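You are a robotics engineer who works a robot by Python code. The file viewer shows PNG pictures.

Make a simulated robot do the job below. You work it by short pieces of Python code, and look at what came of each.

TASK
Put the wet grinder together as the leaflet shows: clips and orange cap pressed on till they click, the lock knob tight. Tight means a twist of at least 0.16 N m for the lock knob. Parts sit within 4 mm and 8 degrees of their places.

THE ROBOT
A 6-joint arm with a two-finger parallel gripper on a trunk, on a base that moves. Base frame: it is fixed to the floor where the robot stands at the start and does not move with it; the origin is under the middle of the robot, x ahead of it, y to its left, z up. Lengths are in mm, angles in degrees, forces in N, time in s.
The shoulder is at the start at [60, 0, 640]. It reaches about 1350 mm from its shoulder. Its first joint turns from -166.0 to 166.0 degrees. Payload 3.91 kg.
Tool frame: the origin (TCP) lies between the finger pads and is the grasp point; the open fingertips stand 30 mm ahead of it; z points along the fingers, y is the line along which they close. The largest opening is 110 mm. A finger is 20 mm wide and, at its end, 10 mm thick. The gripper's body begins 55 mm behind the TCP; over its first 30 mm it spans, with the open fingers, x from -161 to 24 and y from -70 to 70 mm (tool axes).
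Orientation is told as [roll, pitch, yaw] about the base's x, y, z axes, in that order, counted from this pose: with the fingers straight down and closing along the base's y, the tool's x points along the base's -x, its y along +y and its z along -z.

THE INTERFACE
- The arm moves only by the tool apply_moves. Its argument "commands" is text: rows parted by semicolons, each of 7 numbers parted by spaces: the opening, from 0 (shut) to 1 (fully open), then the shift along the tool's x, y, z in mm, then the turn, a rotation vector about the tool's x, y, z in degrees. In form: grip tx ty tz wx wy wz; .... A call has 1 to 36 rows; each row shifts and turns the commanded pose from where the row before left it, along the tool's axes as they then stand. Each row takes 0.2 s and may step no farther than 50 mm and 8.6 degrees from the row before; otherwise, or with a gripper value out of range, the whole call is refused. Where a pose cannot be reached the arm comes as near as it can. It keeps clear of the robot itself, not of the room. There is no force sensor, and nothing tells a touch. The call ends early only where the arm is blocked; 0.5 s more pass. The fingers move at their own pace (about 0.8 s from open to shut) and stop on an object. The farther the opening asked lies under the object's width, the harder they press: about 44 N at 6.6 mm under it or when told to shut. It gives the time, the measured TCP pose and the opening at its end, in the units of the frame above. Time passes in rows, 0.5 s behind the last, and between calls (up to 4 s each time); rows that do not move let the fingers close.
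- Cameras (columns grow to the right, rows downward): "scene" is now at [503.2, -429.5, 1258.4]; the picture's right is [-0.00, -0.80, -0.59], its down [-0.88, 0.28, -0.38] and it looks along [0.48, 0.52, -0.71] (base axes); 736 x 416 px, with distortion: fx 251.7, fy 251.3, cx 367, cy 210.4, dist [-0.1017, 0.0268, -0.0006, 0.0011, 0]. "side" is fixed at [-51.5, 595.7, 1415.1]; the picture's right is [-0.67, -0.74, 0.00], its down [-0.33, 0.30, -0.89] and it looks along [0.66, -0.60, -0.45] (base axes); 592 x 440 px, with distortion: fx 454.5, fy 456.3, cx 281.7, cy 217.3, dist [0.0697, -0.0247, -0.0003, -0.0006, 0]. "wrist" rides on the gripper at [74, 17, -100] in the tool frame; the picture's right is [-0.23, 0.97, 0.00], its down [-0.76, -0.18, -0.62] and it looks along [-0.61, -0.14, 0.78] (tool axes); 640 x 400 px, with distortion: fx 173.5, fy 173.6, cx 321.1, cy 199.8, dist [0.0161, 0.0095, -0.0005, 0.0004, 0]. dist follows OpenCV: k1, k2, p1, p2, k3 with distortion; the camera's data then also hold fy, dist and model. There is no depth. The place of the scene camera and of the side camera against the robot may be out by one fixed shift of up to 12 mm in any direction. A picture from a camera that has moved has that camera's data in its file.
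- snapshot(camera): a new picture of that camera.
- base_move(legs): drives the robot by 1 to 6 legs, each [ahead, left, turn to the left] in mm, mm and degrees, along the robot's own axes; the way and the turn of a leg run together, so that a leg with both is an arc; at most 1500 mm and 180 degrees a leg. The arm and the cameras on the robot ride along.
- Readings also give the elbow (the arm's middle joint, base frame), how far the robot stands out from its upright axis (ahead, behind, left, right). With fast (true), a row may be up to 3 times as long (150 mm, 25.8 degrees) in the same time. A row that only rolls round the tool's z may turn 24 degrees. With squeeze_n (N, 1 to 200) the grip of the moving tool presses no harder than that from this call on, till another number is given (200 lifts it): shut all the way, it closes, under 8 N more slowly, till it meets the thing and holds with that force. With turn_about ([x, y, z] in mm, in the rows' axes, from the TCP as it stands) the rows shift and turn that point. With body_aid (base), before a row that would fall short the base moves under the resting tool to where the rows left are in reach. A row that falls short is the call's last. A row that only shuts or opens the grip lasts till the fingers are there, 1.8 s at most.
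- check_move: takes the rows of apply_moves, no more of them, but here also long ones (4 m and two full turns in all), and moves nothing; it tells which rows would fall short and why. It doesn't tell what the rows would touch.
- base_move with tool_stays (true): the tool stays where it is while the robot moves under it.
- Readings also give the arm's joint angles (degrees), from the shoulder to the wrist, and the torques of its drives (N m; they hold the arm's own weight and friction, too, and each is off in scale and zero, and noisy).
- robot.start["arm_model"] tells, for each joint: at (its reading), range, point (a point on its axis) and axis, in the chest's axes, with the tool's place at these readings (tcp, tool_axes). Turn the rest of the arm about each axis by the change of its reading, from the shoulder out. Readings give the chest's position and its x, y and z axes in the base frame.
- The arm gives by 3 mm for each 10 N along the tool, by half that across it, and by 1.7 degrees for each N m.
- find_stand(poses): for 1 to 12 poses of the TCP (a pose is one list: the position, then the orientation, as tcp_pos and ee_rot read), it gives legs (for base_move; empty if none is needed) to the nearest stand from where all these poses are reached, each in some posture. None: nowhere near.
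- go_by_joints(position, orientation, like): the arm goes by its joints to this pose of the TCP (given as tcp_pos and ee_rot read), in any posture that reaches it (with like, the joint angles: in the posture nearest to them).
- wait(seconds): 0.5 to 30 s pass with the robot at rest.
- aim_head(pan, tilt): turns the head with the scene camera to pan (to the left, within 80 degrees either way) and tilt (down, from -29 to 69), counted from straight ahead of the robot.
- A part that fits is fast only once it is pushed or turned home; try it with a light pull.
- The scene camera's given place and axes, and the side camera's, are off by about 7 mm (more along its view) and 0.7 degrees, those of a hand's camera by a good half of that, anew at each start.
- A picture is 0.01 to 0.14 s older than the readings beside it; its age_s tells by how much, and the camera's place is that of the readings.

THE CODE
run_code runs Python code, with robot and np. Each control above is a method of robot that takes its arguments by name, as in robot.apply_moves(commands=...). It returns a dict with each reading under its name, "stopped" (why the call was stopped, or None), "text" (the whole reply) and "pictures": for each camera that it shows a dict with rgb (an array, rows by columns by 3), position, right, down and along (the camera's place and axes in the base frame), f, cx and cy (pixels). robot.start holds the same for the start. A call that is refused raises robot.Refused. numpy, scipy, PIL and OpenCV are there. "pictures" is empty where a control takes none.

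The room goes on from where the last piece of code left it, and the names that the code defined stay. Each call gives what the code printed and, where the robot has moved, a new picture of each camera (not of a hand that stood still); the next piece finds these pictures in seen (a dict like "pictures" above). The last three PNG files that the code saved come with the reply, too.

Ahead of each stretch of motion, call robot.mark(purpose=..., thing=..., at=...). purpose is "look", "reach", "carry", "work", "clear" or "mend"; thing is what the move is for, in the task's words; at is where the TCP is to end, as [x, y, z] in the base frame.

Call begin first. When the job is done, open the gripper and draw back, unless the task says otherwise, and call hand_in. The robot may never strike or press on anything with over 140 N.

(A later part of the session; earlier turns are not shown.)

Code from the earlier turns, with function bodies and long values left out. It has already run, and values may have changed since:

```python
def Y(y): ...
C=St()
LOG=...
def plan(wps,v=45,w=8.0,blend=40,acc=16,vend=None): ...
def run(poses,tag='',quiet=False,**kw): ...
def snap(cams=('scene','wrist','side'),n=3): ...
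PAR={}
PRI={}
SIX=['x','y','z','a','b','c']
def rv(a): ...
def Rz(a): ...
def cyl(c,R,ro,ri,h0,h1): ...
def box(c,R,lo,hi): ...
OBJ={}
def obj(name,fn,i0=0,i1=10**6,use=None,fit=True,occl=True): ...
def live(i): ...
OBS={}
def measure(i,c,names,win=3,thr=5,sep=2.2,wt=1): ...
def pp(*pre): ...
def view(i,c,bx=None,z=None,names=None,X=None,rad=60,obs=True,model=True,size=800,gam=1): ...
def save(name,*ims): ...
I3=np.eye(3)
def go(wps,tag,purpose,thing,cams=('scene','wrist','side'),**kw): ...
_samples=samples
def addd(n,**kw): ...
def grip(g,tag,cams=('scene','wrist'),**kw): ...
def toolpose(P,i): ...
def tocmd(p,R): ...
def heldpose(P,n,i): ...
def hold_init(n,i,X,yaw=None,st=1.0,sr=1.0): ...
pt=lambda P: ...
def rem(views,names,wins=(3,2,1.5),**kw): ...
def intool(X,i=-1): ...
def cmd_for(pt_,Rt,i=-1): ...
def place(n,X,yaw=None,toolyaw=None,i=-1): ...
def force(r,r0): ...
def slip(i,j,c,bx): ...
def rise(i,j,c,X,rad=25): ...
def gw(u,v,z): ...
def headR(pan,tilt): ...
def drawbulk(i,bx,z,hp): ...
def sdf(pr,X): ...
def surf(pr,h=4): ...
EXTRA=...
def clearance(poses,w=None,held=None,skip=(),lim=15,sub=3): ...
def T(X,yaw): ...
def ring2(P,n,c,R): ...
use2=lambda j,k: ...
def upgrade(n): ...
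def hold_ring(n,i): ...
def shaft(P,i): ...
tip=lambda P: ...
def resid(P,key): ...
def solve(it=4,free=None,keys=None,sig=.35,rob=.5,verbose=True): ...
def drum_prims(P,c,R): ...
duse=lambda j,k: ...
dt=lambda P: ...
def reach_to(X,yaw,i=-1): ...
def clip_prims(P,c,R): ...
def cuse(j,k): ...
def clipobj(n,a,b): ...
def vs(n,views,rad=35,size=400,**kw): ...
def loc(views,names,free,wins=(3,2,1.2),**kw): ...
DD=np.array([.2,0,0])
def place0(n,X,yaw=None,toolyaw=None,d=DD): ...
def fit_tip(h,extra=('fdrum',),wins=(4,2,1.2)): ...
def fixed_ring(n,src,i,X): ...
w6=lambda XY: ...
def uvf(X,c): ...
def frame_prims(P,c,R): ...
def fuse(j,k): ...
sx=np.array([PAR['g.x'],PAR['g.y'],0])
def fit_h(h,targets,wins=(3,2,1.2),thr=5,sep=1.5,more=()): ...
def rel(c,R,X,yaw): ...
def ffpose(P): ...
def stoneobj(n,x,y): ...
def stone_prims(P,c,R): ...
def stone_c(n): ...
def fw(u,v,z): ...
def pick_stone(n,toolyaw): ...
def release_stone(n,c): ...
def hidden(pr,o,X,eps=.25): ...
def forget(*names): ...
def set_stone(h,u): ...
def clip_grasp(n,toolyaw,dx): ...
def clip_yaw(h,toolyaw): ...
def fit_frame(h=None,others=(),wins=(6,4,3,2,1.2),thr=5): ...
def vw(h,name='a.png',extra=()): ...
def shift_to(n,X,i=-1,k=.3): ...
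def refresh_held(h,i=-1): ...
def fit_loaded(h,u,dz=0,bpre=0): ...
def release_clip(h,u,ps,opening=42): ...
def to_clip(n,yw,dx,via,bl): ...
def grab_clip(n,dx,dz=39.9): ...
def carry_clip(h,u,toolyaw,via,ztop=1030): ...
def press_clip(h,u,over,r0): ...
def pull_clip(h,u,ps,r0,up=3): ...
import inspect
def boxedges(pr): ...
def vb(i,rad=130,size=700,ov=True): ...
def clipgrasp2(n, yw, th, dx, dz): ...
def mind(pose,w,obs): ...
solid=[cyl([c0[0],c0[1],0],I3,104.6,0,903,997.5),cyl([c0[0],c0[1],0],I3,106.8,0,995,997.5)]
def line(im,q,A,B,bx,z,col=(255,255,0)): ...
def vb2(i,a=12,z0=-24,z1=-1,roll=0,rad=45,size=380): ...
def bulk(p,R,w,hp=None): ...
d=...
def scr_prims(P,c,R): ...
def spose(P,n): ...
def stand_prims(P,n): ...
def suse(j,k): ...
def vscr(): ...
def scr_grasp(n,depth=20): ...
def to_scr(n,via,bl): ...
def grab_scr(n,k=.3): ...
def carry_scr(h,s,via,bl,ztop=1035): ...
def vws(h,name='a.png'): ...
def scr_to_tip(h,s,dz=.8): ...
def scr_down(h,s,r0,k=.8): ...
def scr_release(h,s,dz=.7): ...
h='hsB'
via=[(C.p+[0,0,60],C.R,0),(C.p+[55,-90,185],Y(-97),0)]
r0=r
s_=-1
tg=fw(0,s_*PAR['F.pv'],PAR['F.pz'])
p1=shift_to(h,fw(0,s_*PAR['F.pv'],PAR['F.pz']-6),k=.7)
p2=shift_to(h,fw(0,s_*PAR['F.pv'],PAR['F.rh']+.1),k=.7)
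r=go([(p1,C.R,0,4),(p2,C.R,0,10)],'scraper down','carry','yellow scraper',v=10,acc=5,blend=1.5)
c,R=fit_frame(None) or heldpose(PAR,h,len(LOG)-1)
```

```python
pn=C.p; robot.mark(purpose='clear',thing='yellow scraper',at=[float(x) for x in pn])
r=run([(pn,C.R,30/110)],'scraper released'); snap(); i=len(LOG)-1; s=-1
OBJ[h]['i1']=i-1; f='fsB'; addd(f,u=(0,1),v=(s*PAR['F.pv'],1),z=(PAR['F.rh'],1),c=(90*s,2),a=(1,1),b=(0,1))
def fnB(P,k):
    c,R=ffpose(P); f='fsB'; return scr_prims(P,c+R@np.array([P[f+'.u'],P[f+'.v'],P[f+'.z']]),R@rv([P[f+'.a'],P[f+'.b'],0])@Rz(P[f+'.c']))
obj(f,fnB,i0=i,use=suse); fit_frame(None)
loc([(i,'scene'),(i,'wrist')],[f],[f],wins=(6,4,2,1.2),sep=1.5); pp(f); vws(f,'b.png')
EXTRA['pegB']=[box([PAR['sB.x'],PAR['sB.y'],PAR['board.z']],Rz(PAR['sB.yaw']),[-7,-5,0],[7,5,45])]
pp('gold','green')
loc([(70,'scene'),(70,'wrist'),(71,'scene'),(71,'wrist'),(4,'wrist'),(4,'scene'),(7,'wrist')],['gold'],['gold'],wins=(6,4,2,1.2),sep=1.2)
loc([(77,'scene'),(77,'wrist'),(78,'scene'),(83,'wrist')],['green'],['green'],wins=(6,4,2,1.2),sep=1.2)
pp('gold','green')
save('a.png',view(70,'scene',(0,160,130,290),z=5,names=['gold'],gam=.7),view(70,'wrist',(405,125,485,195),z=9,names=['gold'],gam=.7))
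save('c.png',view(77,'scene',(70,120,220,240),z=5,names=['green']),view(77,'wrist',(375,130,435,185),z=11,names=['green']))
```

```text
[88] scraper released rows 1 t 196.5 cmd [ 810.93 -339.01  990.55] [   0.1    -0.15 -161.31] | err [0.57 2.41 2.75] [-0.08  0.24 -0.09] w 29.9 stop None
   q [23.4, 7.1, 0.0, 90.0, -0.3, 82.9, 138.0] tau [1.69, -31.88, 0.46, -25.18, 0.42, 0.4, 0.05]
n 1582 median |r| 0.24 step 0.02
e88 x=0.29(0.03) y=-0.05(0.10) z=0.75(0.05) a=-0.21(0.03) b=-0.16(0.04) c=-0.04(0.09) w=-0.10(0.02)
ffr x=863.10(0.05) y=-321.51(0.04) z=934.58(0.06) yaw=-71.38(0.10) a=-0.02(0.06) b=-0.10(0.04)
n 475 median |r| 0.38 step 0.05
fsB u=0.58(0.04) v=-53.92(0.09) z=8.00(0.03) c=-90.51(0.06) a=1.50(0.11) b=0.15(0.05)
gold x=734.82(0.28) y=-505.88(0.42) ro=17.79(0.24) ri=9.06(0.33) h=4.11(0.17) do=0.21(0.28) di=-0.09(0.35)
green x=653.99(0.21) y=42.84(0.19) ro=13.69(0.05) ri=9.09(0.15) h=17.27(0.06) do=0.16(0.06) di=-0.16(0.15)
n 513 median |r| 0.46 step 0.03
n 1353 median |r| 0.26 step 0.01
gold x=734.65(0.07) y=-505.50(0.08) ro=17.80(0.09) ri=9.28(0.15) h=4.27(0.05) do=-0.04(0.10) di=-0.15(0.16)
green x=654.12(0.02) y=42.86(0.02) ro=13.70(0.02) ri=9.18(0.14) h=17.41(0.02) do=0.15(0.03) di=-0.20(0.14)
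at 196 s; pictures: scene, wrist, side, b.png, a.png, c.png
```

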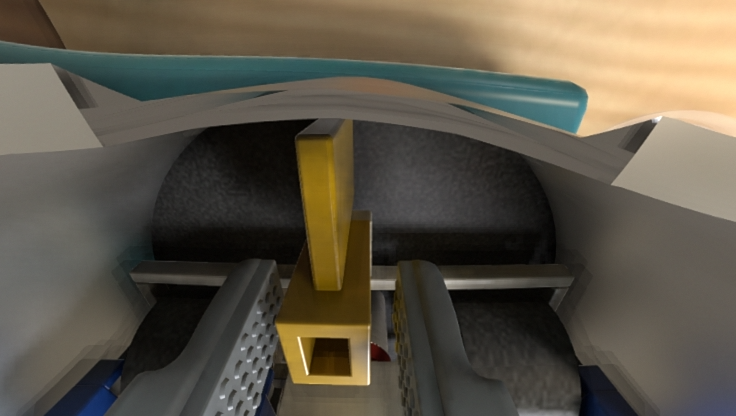

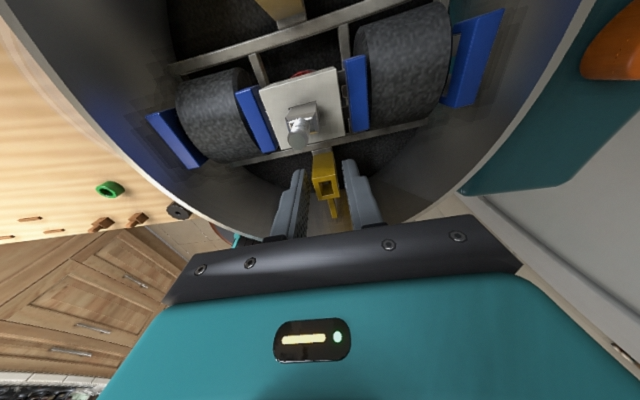

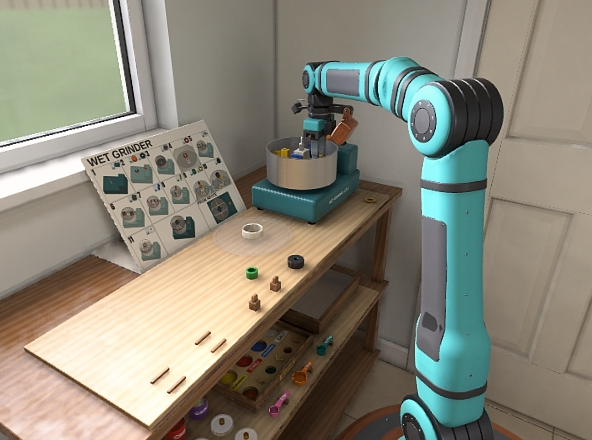

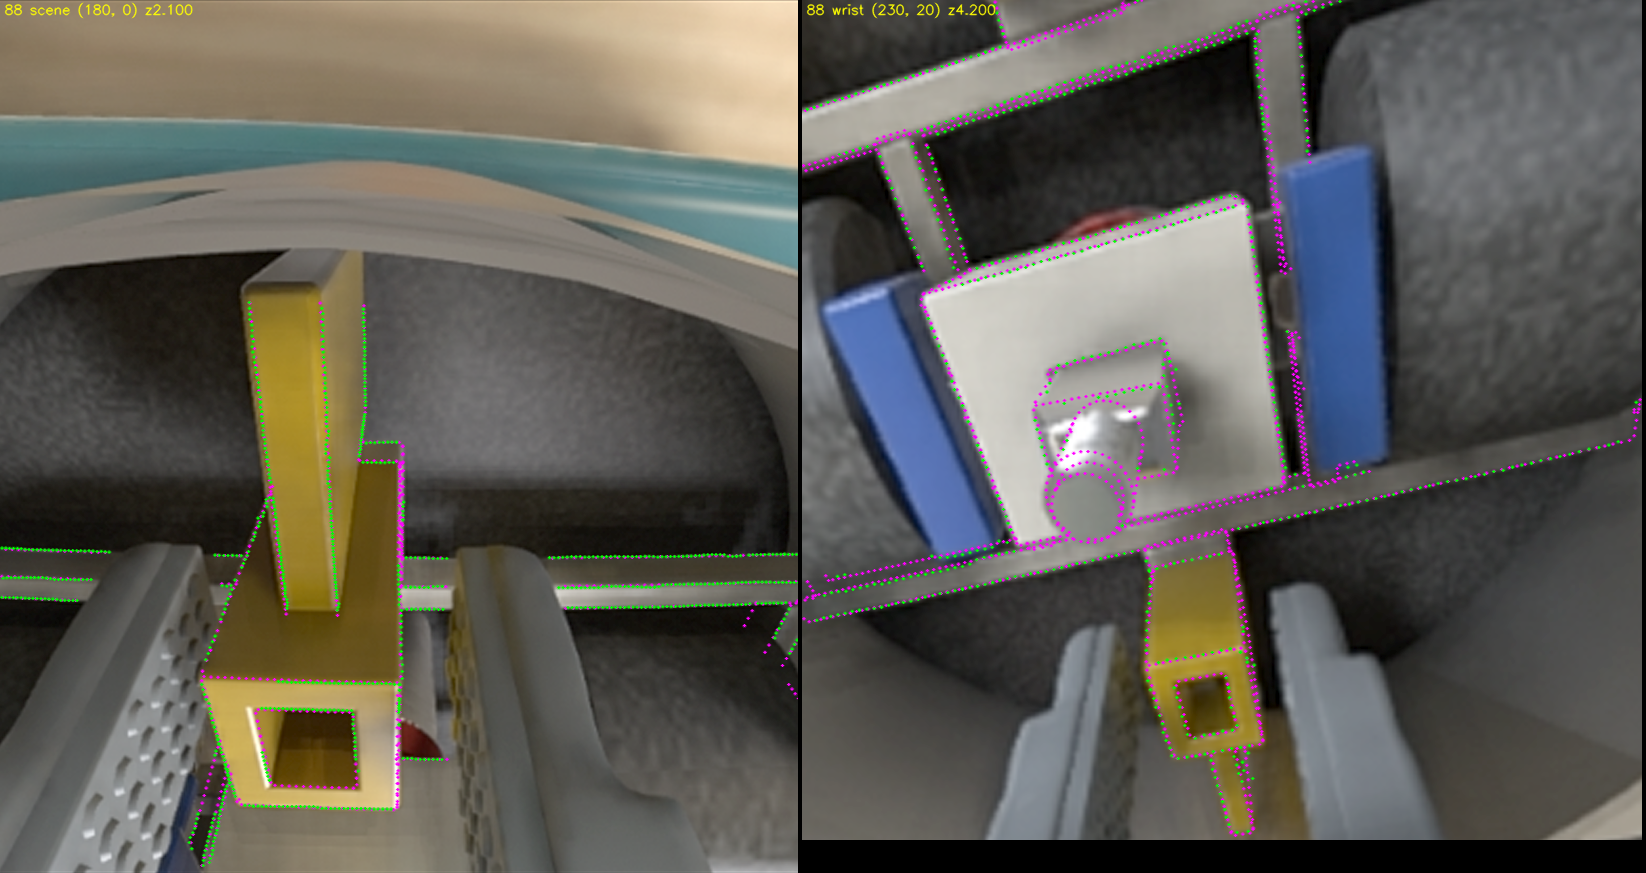

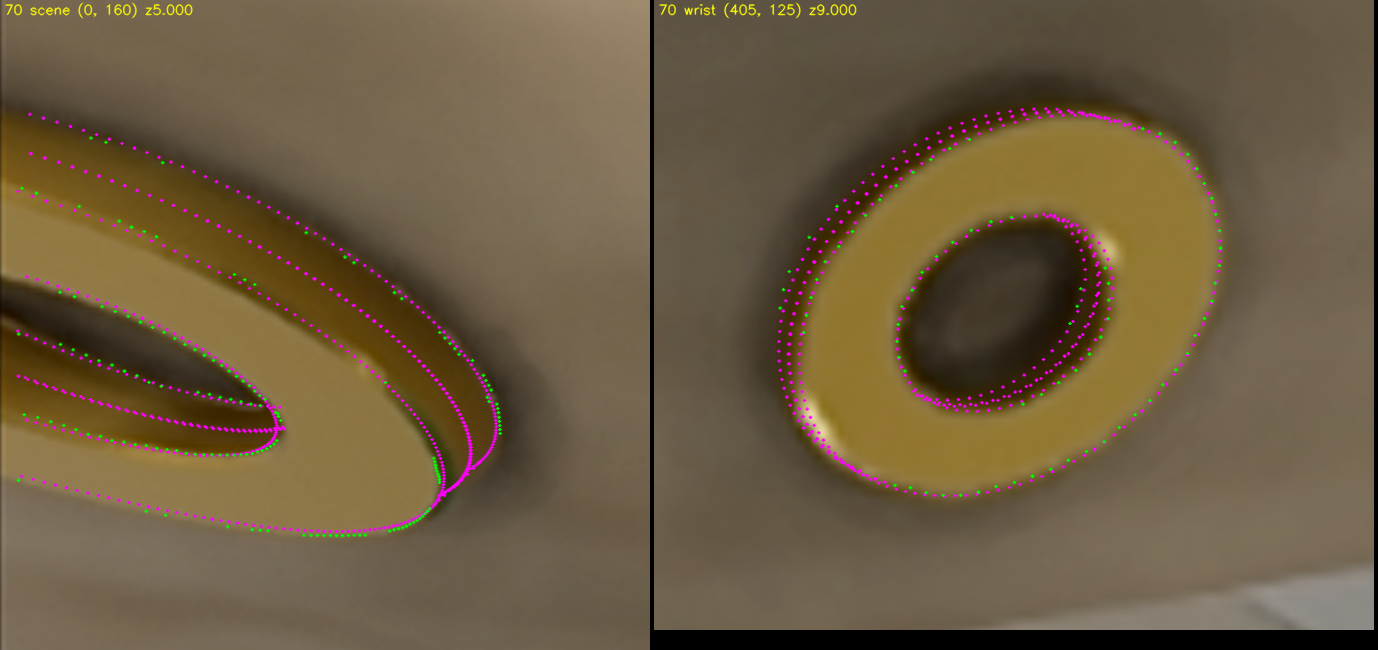

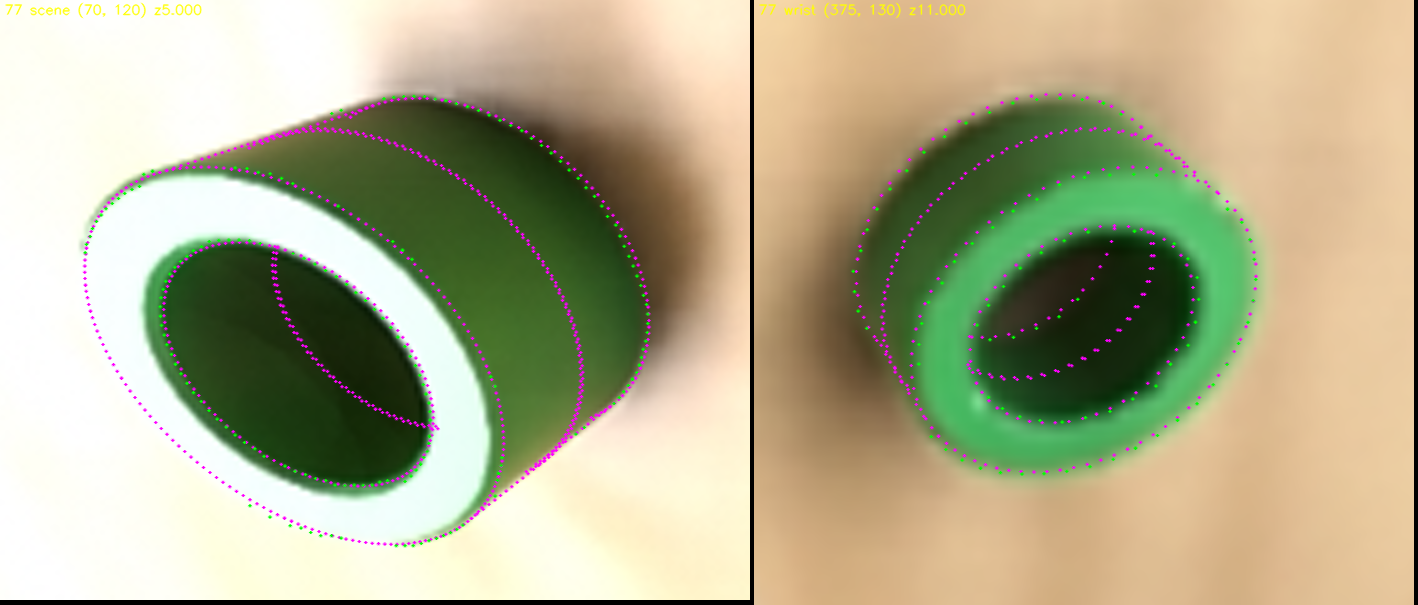

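```python
i=len(LOG)-1
ob={n:OBJ[n]['fn'](PAR,i) for n in live(i) if n not in('pads','gold')}; ob['drum']=solid; ob['wall']=EXTRA['wall']
print([(p[0],np.round(p[3],1)) for p in ob['body']], EXTRA['wall'])
def mind(pose,w,obs,lim=15):
    out={}
    for k,L in bulk(pose[0],pose[1],w).items():
        X=np.vstack([surf(x,1.5 if k=='finger' else 3) for x in L])
        for n,prs in obs.items():
            d=min(sdf(pr,X).min() for pr in prs)
            if d<lim: out[k+'-'+n]=round(float(d),1)
    return out
gp=np.array([PAR['gold.x'],PAR['gold.y'],PAR['board.z']+30.9])
for yw in range(-215,-60,10):
    print(yw,mind((gp,Y(yw)),50,ob,40))
```

```text
[('box', array([[-108. , -110. ,  822. ],
       [ 200. ,  110. ,  891.4]])), ('box', array([[ 122. , -100. ,  886.4],
       [ 196. ,  100. ,  970.9]]))] [('box', array([0., 0., 0.]), array([[ 0.97, -0.26,  0.  ],
       [ 0.26,  0.97,  0.  ],
       [ 0.  ,  0.  ,  1.  ]]), (array([-500., -960.,    0.]), array([1200., -858., 2500.]))), ('box', array([0., 0., 0.]), array([[ 0.97, -0.26,  0.  ],
       [ 0.26,  0.97,  0.  ],
       [ 0.  ,  0.  ,  1.  ]]), (array([ 985., -900., 1020.]), array([1200.,  900., 2500.])))]
-215 {'finger-body': 24.8, 'palm-body': 5.5, 'wcam-body': 27.9}
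-205 {'finger-body': 28.5, 'palm-body': 5.5, 'wcam-body': 13.6}
-195 {'finger-body': 33.2, 'palm-body': 8.4, 'wcam-body': 0.0}
-185 {'finger-body': 38.8, 'palm-body': 16.6, 'wcam-body': -10.0}
-175 {'palm-body': 26.9, 'wcam-body': -20.3}
-165 {'palm-body': 38.5, 'wcam-body': -22.6}
-155 {'palm-body': 28.5, 'wcam-body': -22.3}
-145 {'finger-body': 39.1, 'palm-body': 17.1, 'wcam-body': -20.4, 'wcam-fdrum': 39.0, 'wcam-drum': 38.8}
-135 {'finger-body': 33.5, 'palm-body': 8.8, 'wcam-body': -10.2, 'wcam-fdrum': 27.5, 'wcam-drum': 27.4}
-125 {'finger-body': 28.7, 'palm-body': 5.5, 'wcam-body': 2.2, 'wcam-fdrum': 20.4, 'wcam-drum': 20.2}
-115 {'finger-body': 24.9, 'palm-body': 3.5, 'wcam-body': 15.3, 'wcam-fdrum': 18.5, 'wcam-drum': 18.4}
-105 {'finger-body': 22.3, 'palm-body': -0.1, 'wcam-body': 28.3, 'wcam-fdrum': 21.5, 'wcam-drum': 21.3}
-95 {'finger-body': 20.9, 'palm-body': -1.6, 'wcam-fdrum': 24.0, 'wcam-drum': 23.8}
-85 {'finger-body': 20.8, 'palm-body': -0.7, 'wcam-fdrum': 31.1, 'wcam-drum': 30.9}
-75 {'finger-body': 21.9, 'palm-body': 2.3, 'head-body': 36.6}
-65 {'finger-body': 20.8, 'palm-body': -0.6, 'head-body': 25.9}
at 196 s; pictures: none, as the robot has not moved
```

```python
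def to_ring(n,yw,dx,dz,g,via,bl,thing,out=np.zeros(3),hv=75,box_s=(220,130,500,400)):
    c=np.array([PAR[n+'.x'],PAR[n+'.y'],PAR['board.z']]); gp=c-Y(yw)@np.array([dx,0,dz])
    wps=via+[(*T(gp+out+[0,0,hv],yw),g),(*tocmd(gp-DD,Y(yw)),g,18)]
    res=clearance(plan(wps,blend=bl,w=8.4)); assert all(v[0]>2 or v[1]==0 or k[1]=='board' for k,v in res.items())
    r=go(wps,'at '+n,'reach',thing,blend=bl,w=8.4); i=len(LOG)-1
    V=[(i,'scene'),(i,'wrist')]; NS=[n,'pads']
    for win in(8,5,3,2,1.2):
        for a,cc in V: measure(a,cc,NS,win,sep=1.2)
        solve(3,free=lambda x:x.split('.')[0] in ['e%d'%i],keys=[k for k in OBS if k[0]==i],rob=max(.5,win/3),verbose=win<1.5)
    pp('e%d'%i); print('bottom in tool',intool(c))
    save('a.png',view(i,'scene',box_s,z=3,names=NS,gam=.7),view(i,'wrist',(280,125,370,215),z=8,names=NS,gam=.7)); return r
vdir=np.array([.964,.265,0]); g=50/110
gp=np.array([PAR['gold.x'],PAR['gold.y'],1045])
via=[(C.p+[0,0,72],C.R,30/110),(*T(gp-vdir*10+[0,8,0],-128),g)]
r=to_ring('gold',-120,3,31.6,g,via,[30,70,35],'gold washer',out=-vdir*6)
```

```text
clearance (15 rows): finger-board 1.4@14; finger-fsB 5.6@0; palm-body 6.2@14; finger-gold 6.9@14; wcam-body 7.3@14; finger-ffr 11.0@0
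[89] at gold rows 15 t 199.9 cmd [ 733.14 -508.14  842.7 ] [   0.19    0.06 -120.  ] | err [0.06 1.34 1.1 ] [ 0.35  0.13 -0.4 ] w 50.3 stop None
   q [39.2, 11.5, 0.0, 100.1, 0.2, 68.4, 81.2] tau [0.16, -35.7, 0.54, -24.31, 0.26, 0.24, 0.12]
n 348 median |r| 0.33 step 0.01
e89 x=-0.70(0.09) y=-0.66(0.12) z=1.69(0.12) a=0.24(0.09) b=-0.12(0.09) c=-0.26(0.10) w=0.03(0.02)
bottom in tool [ 3.87  0.44 33.31]
at 200 s; pictures: scene, wrist, side, a.png
```

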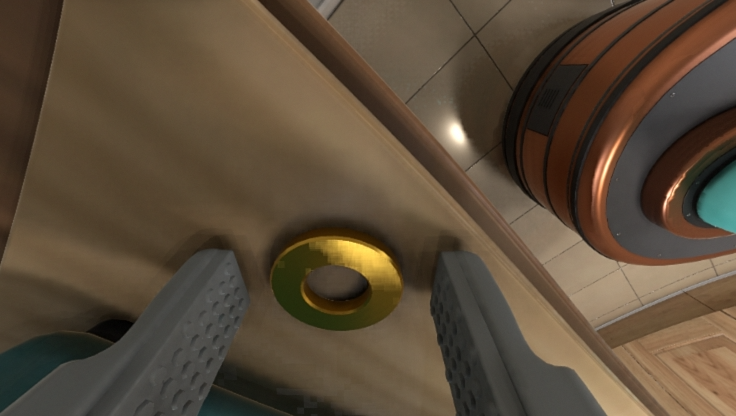

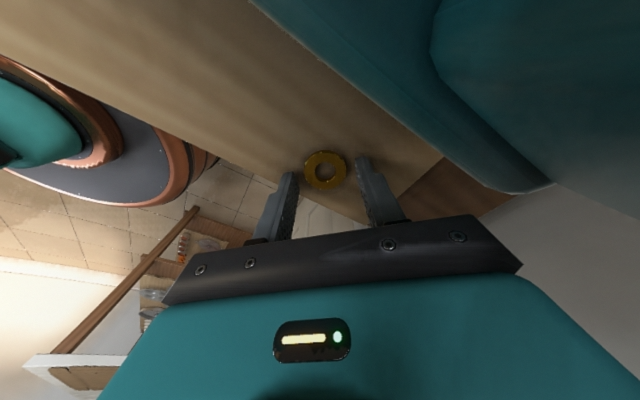

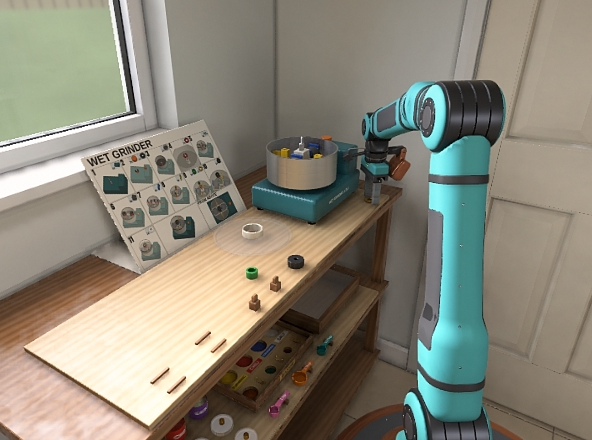

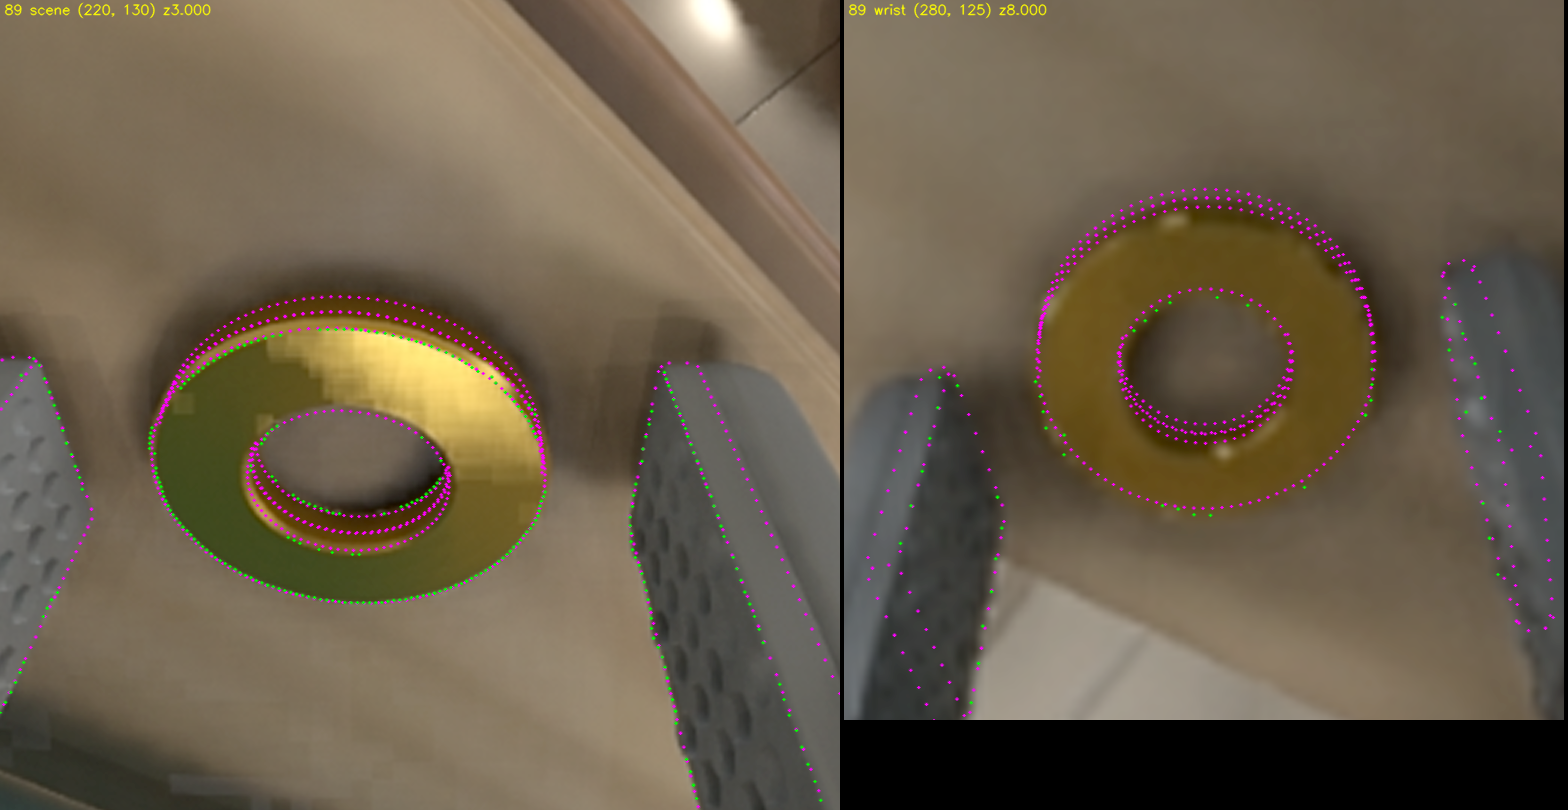

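```python
i=len(LOG)-1
addd('gold',ch=(.6,.3))
def ring3(P,n,c,R):
    h=P[n+'.h']; ch=P[n+'.ch']; return [cyl(c,R,P[n+'.ro'],P[n+'.ri'],ch*.5,h-ch*.8),cyl(c,R,P[n+'.ro']-ch,P[n+'.ri']+ch,h-ch*.8,h)]
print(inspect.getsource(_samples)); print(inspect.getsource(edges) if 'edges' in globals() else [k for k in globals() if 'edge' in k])
save('a.png',view(i,'scene',(255,215,420,345),z=5.5,model=False,gam=.6),view(i,'wrist',(295,140,355,198),z=12,model=False,gam=.5))
```

```text
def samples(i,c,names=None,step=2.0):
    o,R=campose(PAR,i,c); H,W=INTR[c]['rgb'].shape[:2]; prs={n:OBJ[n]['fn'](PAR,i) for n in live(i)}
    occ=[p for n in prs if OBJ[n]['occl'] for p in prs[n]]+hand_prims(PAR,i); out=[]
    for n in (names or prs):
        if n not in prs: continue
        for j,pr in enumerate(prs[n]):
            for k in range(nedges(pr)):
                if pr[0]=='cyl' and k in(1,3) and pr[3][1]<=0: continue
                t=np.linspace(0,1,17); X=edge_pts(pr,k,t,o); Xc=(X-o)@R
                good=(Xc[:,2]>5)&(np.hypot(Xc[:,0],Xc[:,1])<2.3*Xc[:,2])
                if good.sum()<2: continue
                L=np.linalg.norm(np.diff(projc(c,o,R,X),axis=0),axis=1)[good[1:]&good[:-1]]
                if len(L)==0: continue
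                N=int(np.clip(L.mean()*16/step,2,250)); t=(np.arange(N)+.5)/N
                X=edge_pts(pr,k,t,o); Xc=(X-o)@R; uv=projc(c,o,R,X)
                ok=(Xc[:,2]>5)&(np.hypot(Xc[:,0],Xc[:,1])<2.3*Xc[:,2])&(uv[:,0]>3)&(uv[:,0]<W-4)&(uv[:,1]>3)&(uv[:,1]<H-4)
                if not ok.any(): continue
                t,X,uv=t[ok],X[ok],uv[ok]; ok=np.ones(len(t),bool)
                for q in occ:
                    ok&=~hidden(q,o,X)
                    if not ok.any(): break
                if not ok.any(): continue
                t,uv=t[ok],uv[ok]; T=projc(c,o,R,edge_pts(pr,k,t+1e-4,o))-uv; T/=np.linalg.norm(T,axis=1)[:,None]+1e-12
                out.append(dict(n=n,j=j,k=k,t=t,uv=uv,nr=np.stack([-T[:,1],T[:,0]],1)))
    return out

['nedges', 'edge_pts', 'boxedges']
at 200 s; pictures: a.png
```

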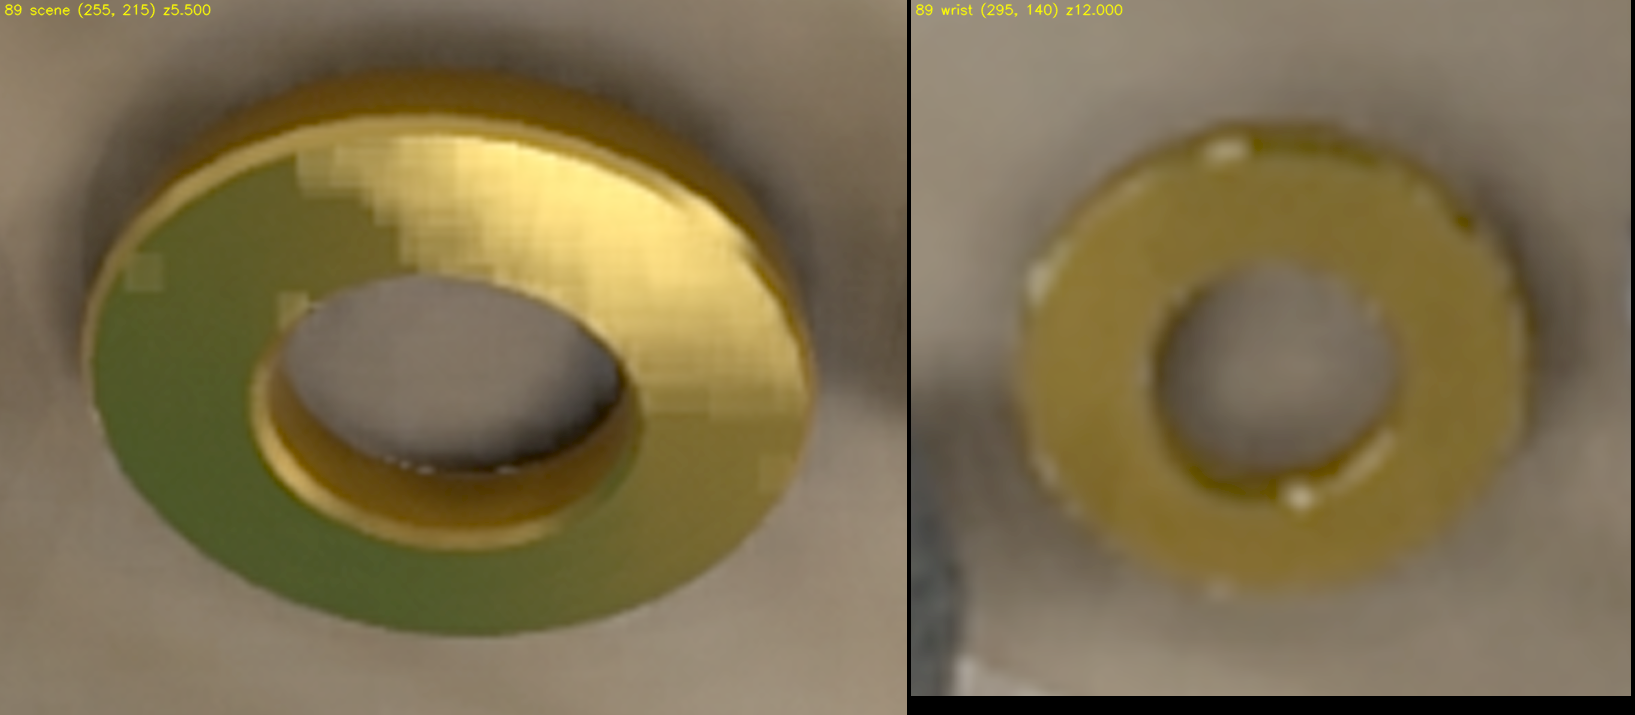

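```python
def ring3(P,n,c,R):
    h=P[n+'.h']; ch=P[n+'.ch']; return [cyl(c,R,P[n+'.ro'],P[n+'.ri'],ch*.8,h-ch),cyl(c,R,P[n+'.ro']-ch,P[n+'.ri']+ch,h-ch,h)]
use3=lambda j,k:(j==0 and k in(0,1,2,3,4,5)) or (j==1 and k in(0,1))
obj('gold',lambda P,k:ring3(P,'gold',[P['gold.x'],P['gold.y'],P['board.z']],I3),use=use3); forget('gold')
PAR['gold.ro']=18; PAR['gold.ri']=9; PAR['gold.h']=4.3; PAR['e89.z']=.5; PAR['e89.x']=0; PAR['e89.y']=.3
for k in('ro','ri','h'): PRI['gold.'+k]=(PAR['gold.'+k],.3)
for win in(3,2,1.5,1,1):
    measure(i,'scene',['gold','pads'],win,sep=1.2,thr=3); measure(i,'wrist',['gold','pads'],win,sep=0,thr=1.5)
    if (i,'wrist','gold') in OBS:
        OBS[(i,'wrist','gold')]=[x for x in OBS[(i,'wrist','gold')] if (x['j']==1)]
        for x in OBS[(i,'wrist','gold')]: x['w']=np.full(len(x['w']),.5)
    solve(3,free=lambda x:x.startswith('e%d.'%i) or x in('gold.ro','gold.ri','gold.h','gold.ch'),keys=[k for k in OBS if k[0]==i],rob=max(.5,win/3),verbose=win<1.5)
pp('gold','e%d'%i); print(intool([PAR['gold.x'],PAR['gold.y'],PAR['board.z']]))
save('a.png',view(i,'scene',(255,215,420,345),z=5.5,names=['gold'],gam=.6),view(i,'wrist',(295,140,355,198),z=12,names=['gold'],gam=.5))
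```

```text
n 539 median |r| 0.20 step 0.01
n 583 median |r| 0.18 step 0.01
gold x=734.65(0.07) y=-505.50(0.08) ro=17.94(0.04) ri=8.91(0.04) h=4.69(0.10) do=-0.04(0.10) di=-0.15(0.16) ch=0.61(0.03)
e89 x=0.03(0.06) y=0.02(0.07) z=1.24(0.12) a=0.21(0.09) b=-0.06(0.09) c=-0.25(0.10) w=0.04(0.02)
[ 2.94  0.17 32.85]
at 200 s; pictures: a.png
```

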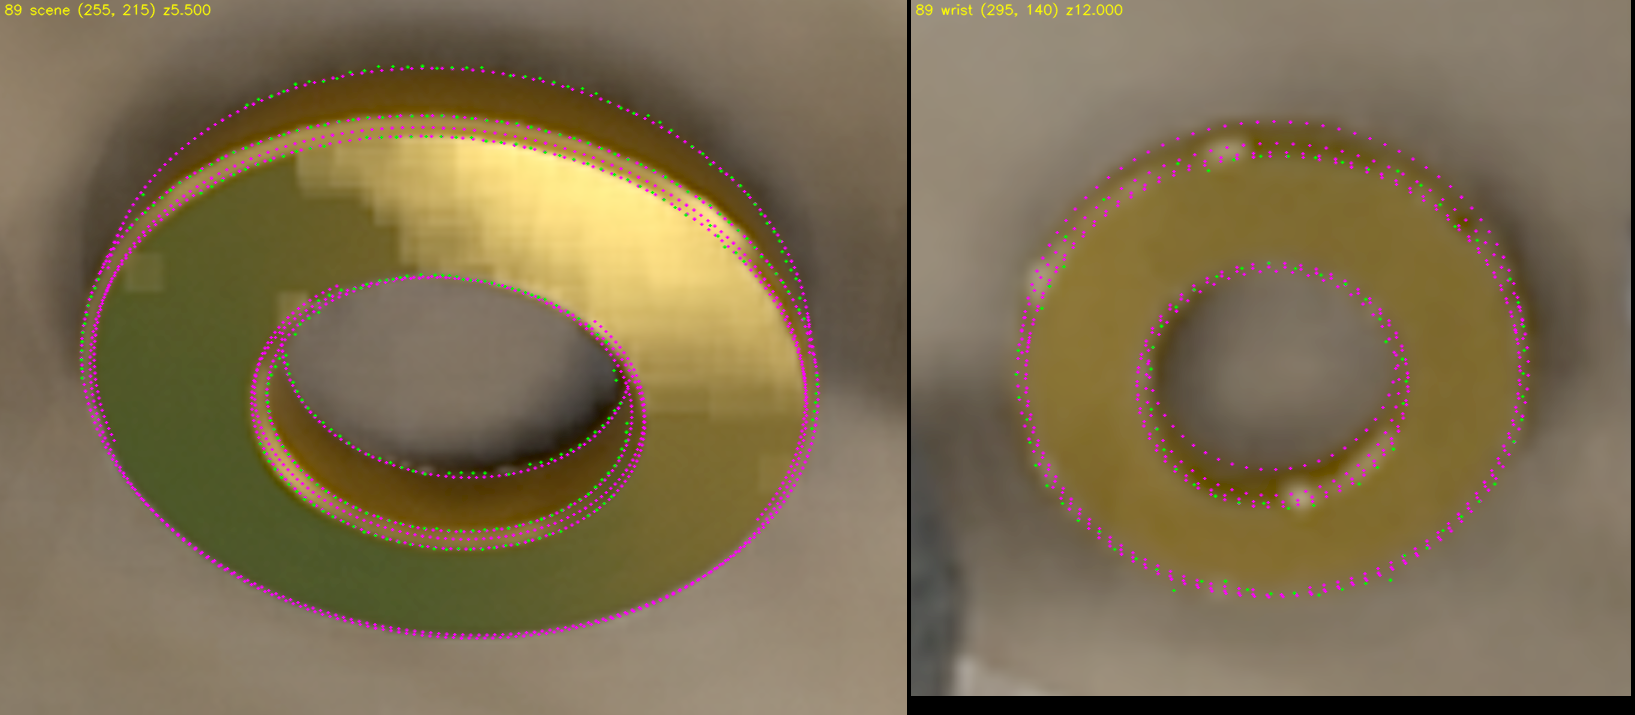

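```python
def fit_held3(h,extra=(),free=(),wins=(4,3,2,1.2,1),keys=None):
    i=len(LOG)-1
    for win in wins:
        measure(i,'scene',[h,'pads',*extra],win,sep=1.2,thr=3); measure(i,'wrist',['pads',*extra],win,sep=1.2,thr=4); measure(i,'wrist',[h],win,sep=0,thr=1.5)
        if (i,'wrist',h) in OBS:
            OBS[(i,'wrist',h)]=[x for x in OBS[(i,'wrist',h)] if x['j']==1 or (x['k'] in(2,4,5) and h!='hgold')]
            for x in OBS[(i,'wrist',h)]: x['w']=np.full(len(x['w']),.35)
            if not OBS[(i,'wrist',h)]: OBS.pop((i,'wrist',h))
        solve(3,free=lambda x:x.split('.')[0] in('e%d'%i,h,*free),keys=[k for k in OBS if k[0]==i or k[2]==h],rob=max(.5,win/3),verbose=win==wins[-1])
    pp('e%d'%i,h,*free); return heldpose(PAR,h,i)
def grab_ring(n,dz,wopen,sq,dy=0):
    pn=C.p+C.R@np.array([0,dy,dz])
    r=run([(pn,C.R,(wopen-4)/110),(pn,C.R,(wopen-8)/110),(pn,C.R,0)],n+' gripped',squeeze_n=sq); snap(('scene','wrist')); i=len(LOG)-1
    for k in SIX: PAR['e%d.%s'%(i,k)]=PAR['e%d.%s'%(i-1,k)]
    h='h'+n; OBJ[n]['i1']=i-1; hold_init(h,i,[PAR[n+'.x'],PAR[n+'.y'],PAR['board.z']],sr=2)
    obj(h,lambda P,k:ring3(P,n,*heldpose(P,h,k)),i0=i,use=use3); fit_held3(h,wins=(6,4,3,2,1.2,1))
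    save('b.png',view(i,'scene',(240,180,440,380),z=4,names=[h,'pads'],gam=.6),view(i,'wrist',(290,135,360,205),z=11,names=[h,'pads'],gam=.5)); return r
r=grab_ring('gold',1.7,50,25)
```

```text
[90] gold gripped rows 3 t 201.4 cmd [ 733.15 -508.14  841.  ] [   0.19    0.06 -120.  ] | err [0.25 1.44 2.7 ] [0.26 0.18 0.  ] w 34.5 stop None
   q [39.2, 11.5, 0.0, 100.2, 0.3, 68.2, 80.7] tau [1.58, -34.36, 0.63, -24.85, 0.33, 0.1, 0.14]
n 516 median |r| 0.19 step 0.00
e90 x=-0.11(0.48) y=-0.27(0.48) z=0.94(0.48) a=0.12(0.10) b=-0.05(0.10) c=-0.02(0.10) w=0.02(0.02)
hgold x=2.81(0.09) y=0.08(0.04) z=30.78(0.08) a=-0.30(0.23) b=-0.38(0.19) c=0.00(-1.00)
at 201 s; pictures: scene, wrist, side, b.png
```

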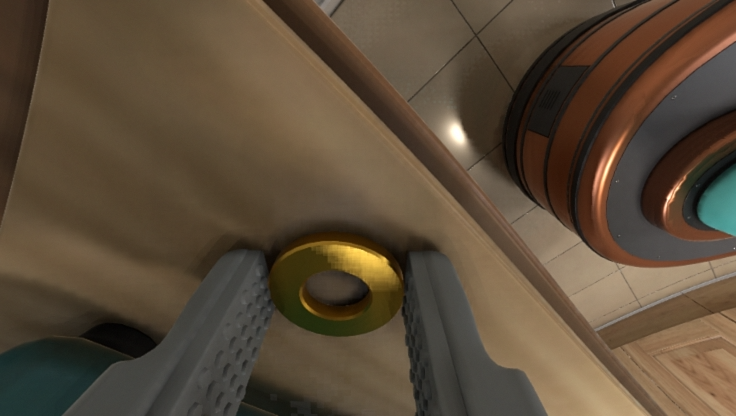

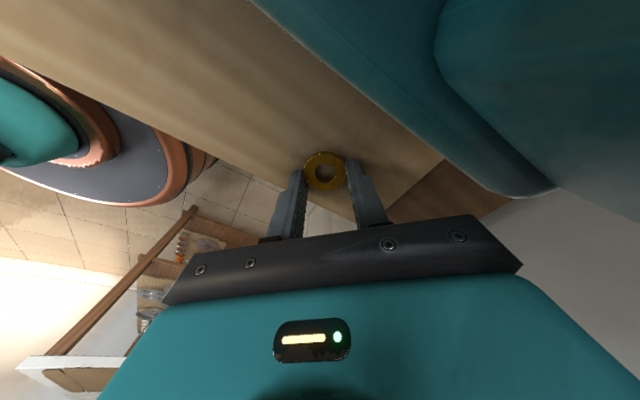

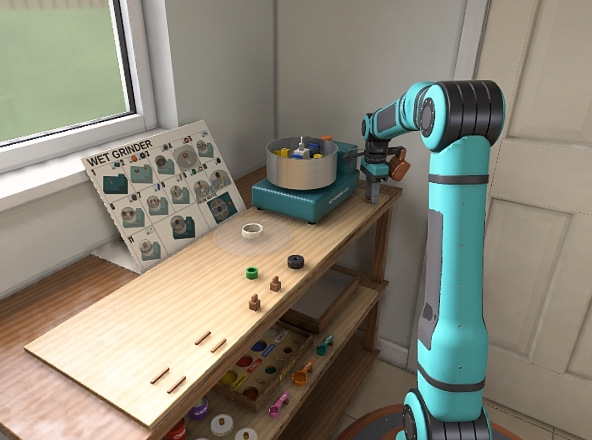

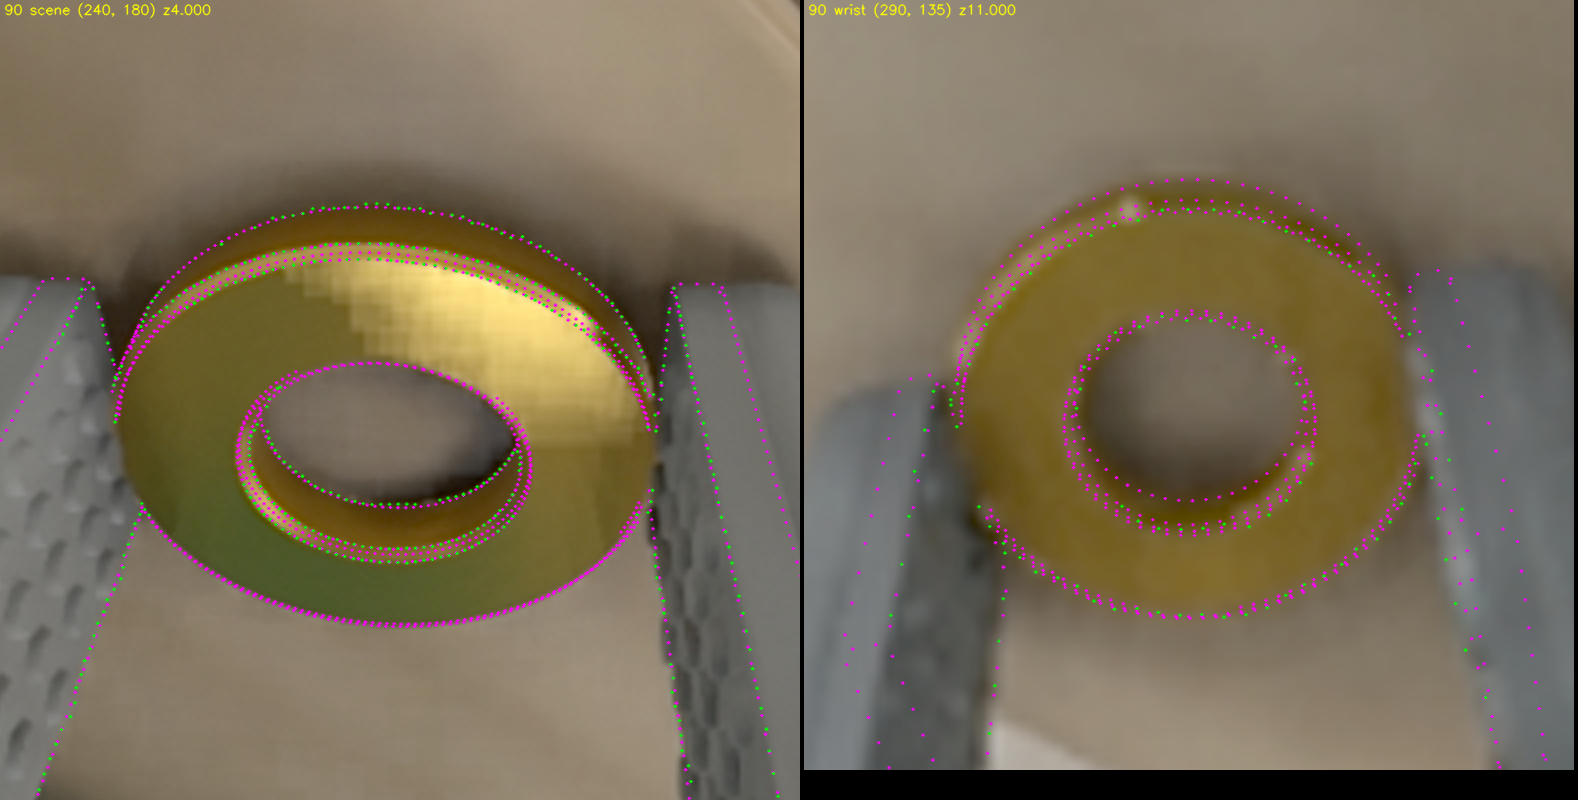

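```python
def carry_ring(h,toolyaw,via,bl,thing,w,ztop=1048,zend=1013,**kw):
    wps=via+[(*place0(h,[sx[0],sx[1],ztop],toolyaw=toolyaw),0),(*place0(h,[sx[0],sx[1],zend],toolyaw=toolyaw),0,14)]
    res=clearance(plan(wps,blend=bl,w=8.4),w=w,held=h); assert all(v[0]>2 or v[1]==0 for k,v in res.items())
    r=go(wps,h+' on tip','carry',thing,blend=bl,w=8.4,**kw); forget('ffr')
    c,R=fit_held3(h,extra=('shaft','fdrum','ffr'),free=('ffr',)); print('held - shaft',c-[sx[0],sx[1],0],'tilt',R[:2,2]*57.3); vwr(h); return r
def vwr(h,name='a.png',extra=()):
    i=len(LOG)-1; save(name,view(i,'scene',(230,130,470,400),z=3.2,names=[h,'shaft','ffr',*extra],gam=.7),view(i,'wrist',(280,110,370,205),z=8.5,names=[h,'shaft','ffr',*extra],gam=.7))
print(sx); h='hgold'
via=[(C.p-vdir*6+[0,0,80],C.R,0),(C.p+[5,25,215],Y(-116),0)]
r=carry_ring(h,-100,via,[35,80,16],'gold washer',34.5)
```

```text
[ 863.37 -321.57    0.  ]
clearance (14 rows): held-board 2.2@0; finger-board 2.6@0; held-shaft 4.7@13; palm-body 7.4@0; wcam-body 7.4@0; finger-shaft 11.4@13
[91] hgold on tip rows 14 t 204.7 cmd [ 862.12 -324.22 1044.22] [   0.2    -0.01 -100.  ] | err [1.08 1.32 2.28] [-0.14  0.33 -0.1 ] w 34.5 stop None
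   q [20.8, 11.3, 0.0, 79.0, -0.1, 89.5, 79.4] tau [1.24, -36.94, 0.33, -25.22, 0.2, 0.19, 0.16]
n 2733 median |r| 0.21 step 0.00
e91 x=0.43(0.03) y=-0.17(0.06) z=1.53(0.02) a=-0.13(0.03) b=-0.03(0.02) c=-0.10(0.09) w=0.03(0.02)
hgold x=2.85(0.06) y=0.06(0.02) z=30.84(0.05) a=-0.01(0.15) b=-0.33(0.14) c=0.00(-1.00)
ffr x=863.30(0.03) y=-321.64(0.05) z=934.56(0.05) yaw=-71.32(0.10) a=0.08(0.05) b=-0.04(0.05)
held - shaft [   0.24   -0.2  1014.46] tilt [0.02 0.46]
at 205 s; pictures: scene, wrist, side, a.png
```

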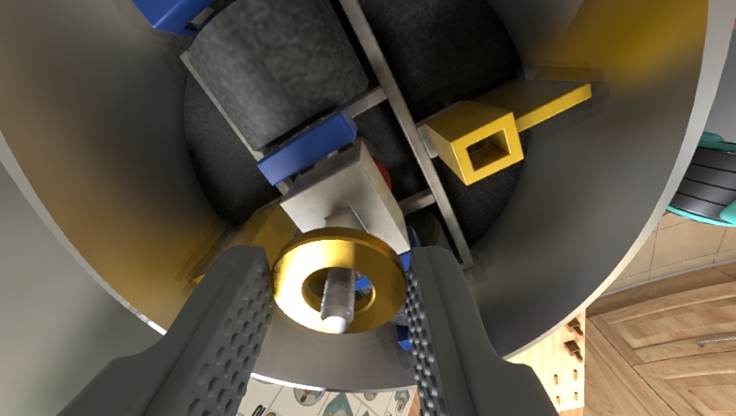

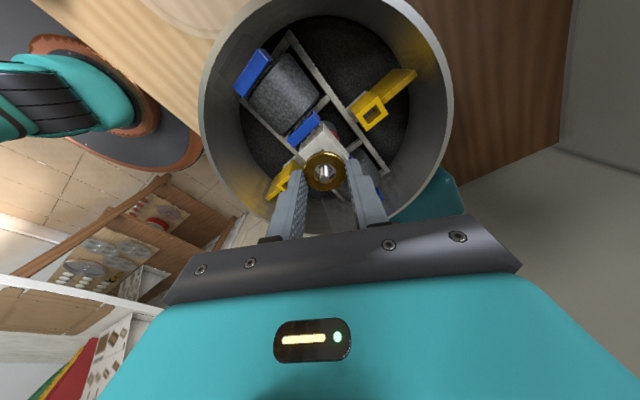

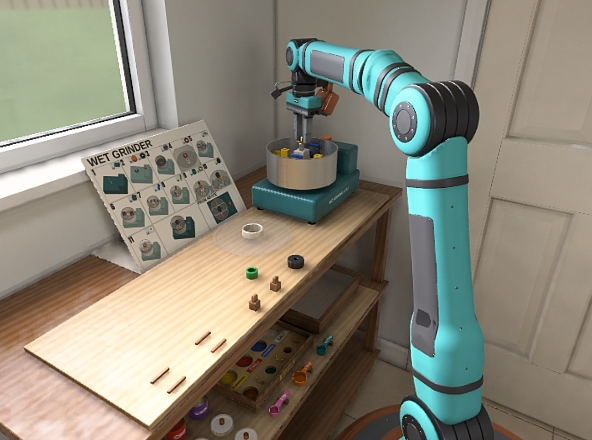

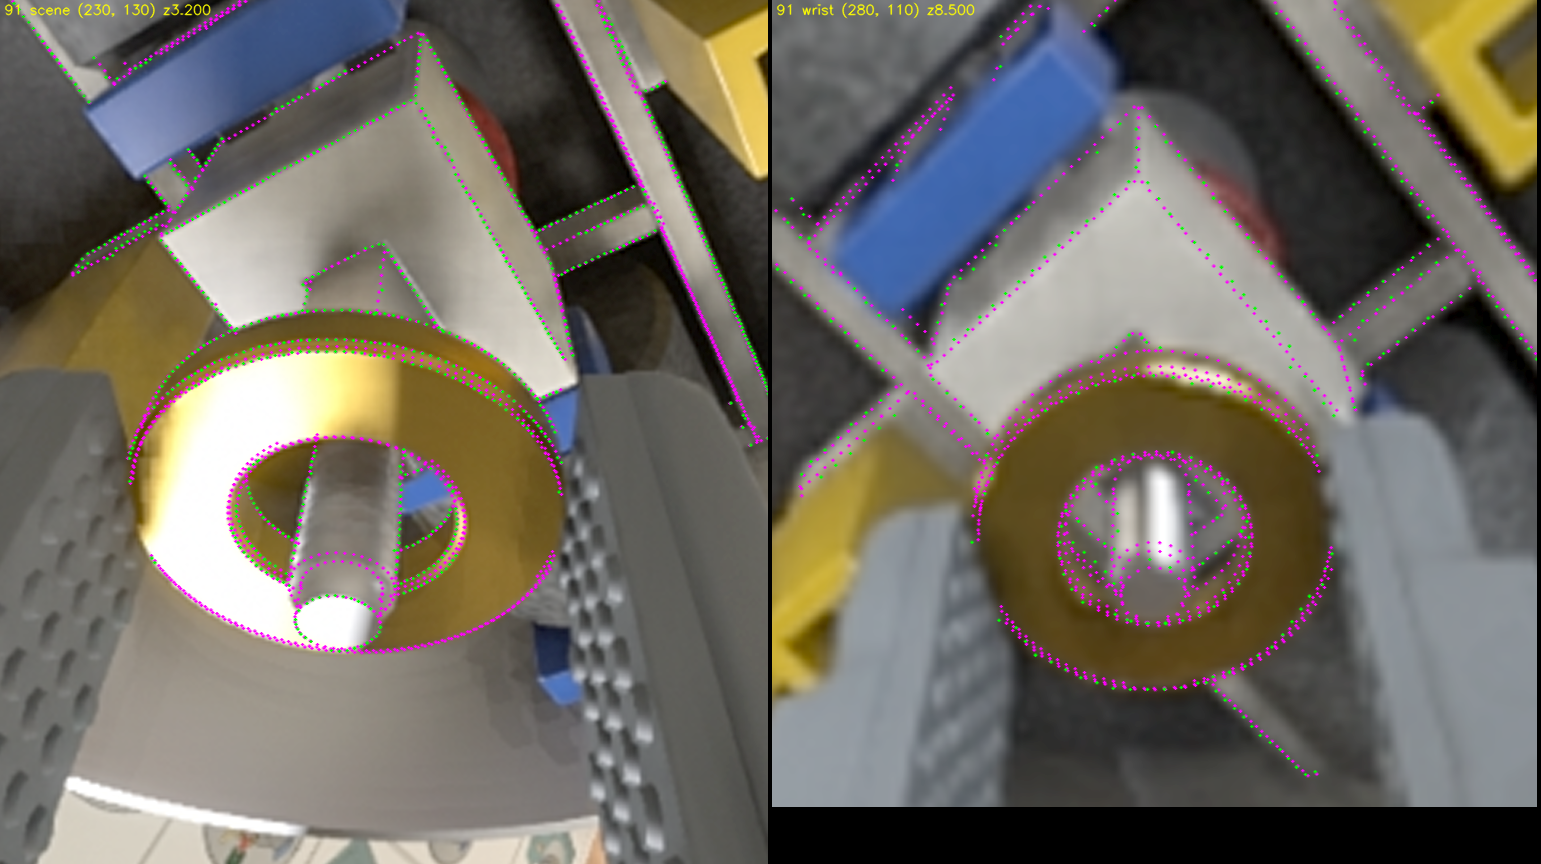

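```python
def ring_down(h,z,thing,r0):
    p1=shift_to(h,[sx[0],sx[1],1005],k=.5); p2=shift_to(h,[sx[0],sx[1],z],k=.5)
    r=go([(p1,C.R,0,5),(p2,C.R,0,8)],h+' down','carry',thing,v=8,acc=5,blend=2); force(r,r0); forget('ffr')
    c,R=fit_held3(h,extra=('shaft','fdrum','ffr'),free=('ffr',)); print('held - shaft',c-[sx[0],sx[1],0],'tilt',R[:2,2]*57.3,'hub top',fw(0,0,PAR['F.h1'])); vwr(h); return r
r0=r; r=ring_down(h,988.5,'gold washer',r0)
```

```text
[92] hgold down rows 5 t 206.2 cmd [ 862.18 -324.12 1019.02] [   0.2    -0.01 -100.  ] | err [1.72 1.62 2.68] [-0.14  0.33 -0.1 ] w 34.5 stop None
   q [20.7, 11.2, 0.0, 81.8, -0.2, 86.8, 79.5] tau [0.56, -36.71, 0.62, -24.87, 0.47, 0.35, -0.03]
   force up: elbow 0.6 N, shoulder 0.3 N
n 2835 median |r| 0.23 step 0.02
e92 x=0.96(0.03) y=-0.29(0.07) z=0.92(0.04) a=-0.01(0.05) b=-0.05(0.03) c=-0.11(0.09) w=-0.01(0.02)
hgold x=2.83(0.05) y=0.05(0.02) z=30.83(0.04) a=0.05(0.13) b=-0.34(0.12) c=0.00(-1.00)
ffr x=863.22(0.04) y=-321.76(0.07) z=934.24(0.06) yaw=-71.45(0.09) a=0.11(0.06) b=0.09(0.06)
held - shaft [  0.75  -0.16 988.67] tilt [0.06 0.33] hub top [ 863.14 -321.87  987.91]
at 206 s; pictures: scene, wrist, side, a.png
```

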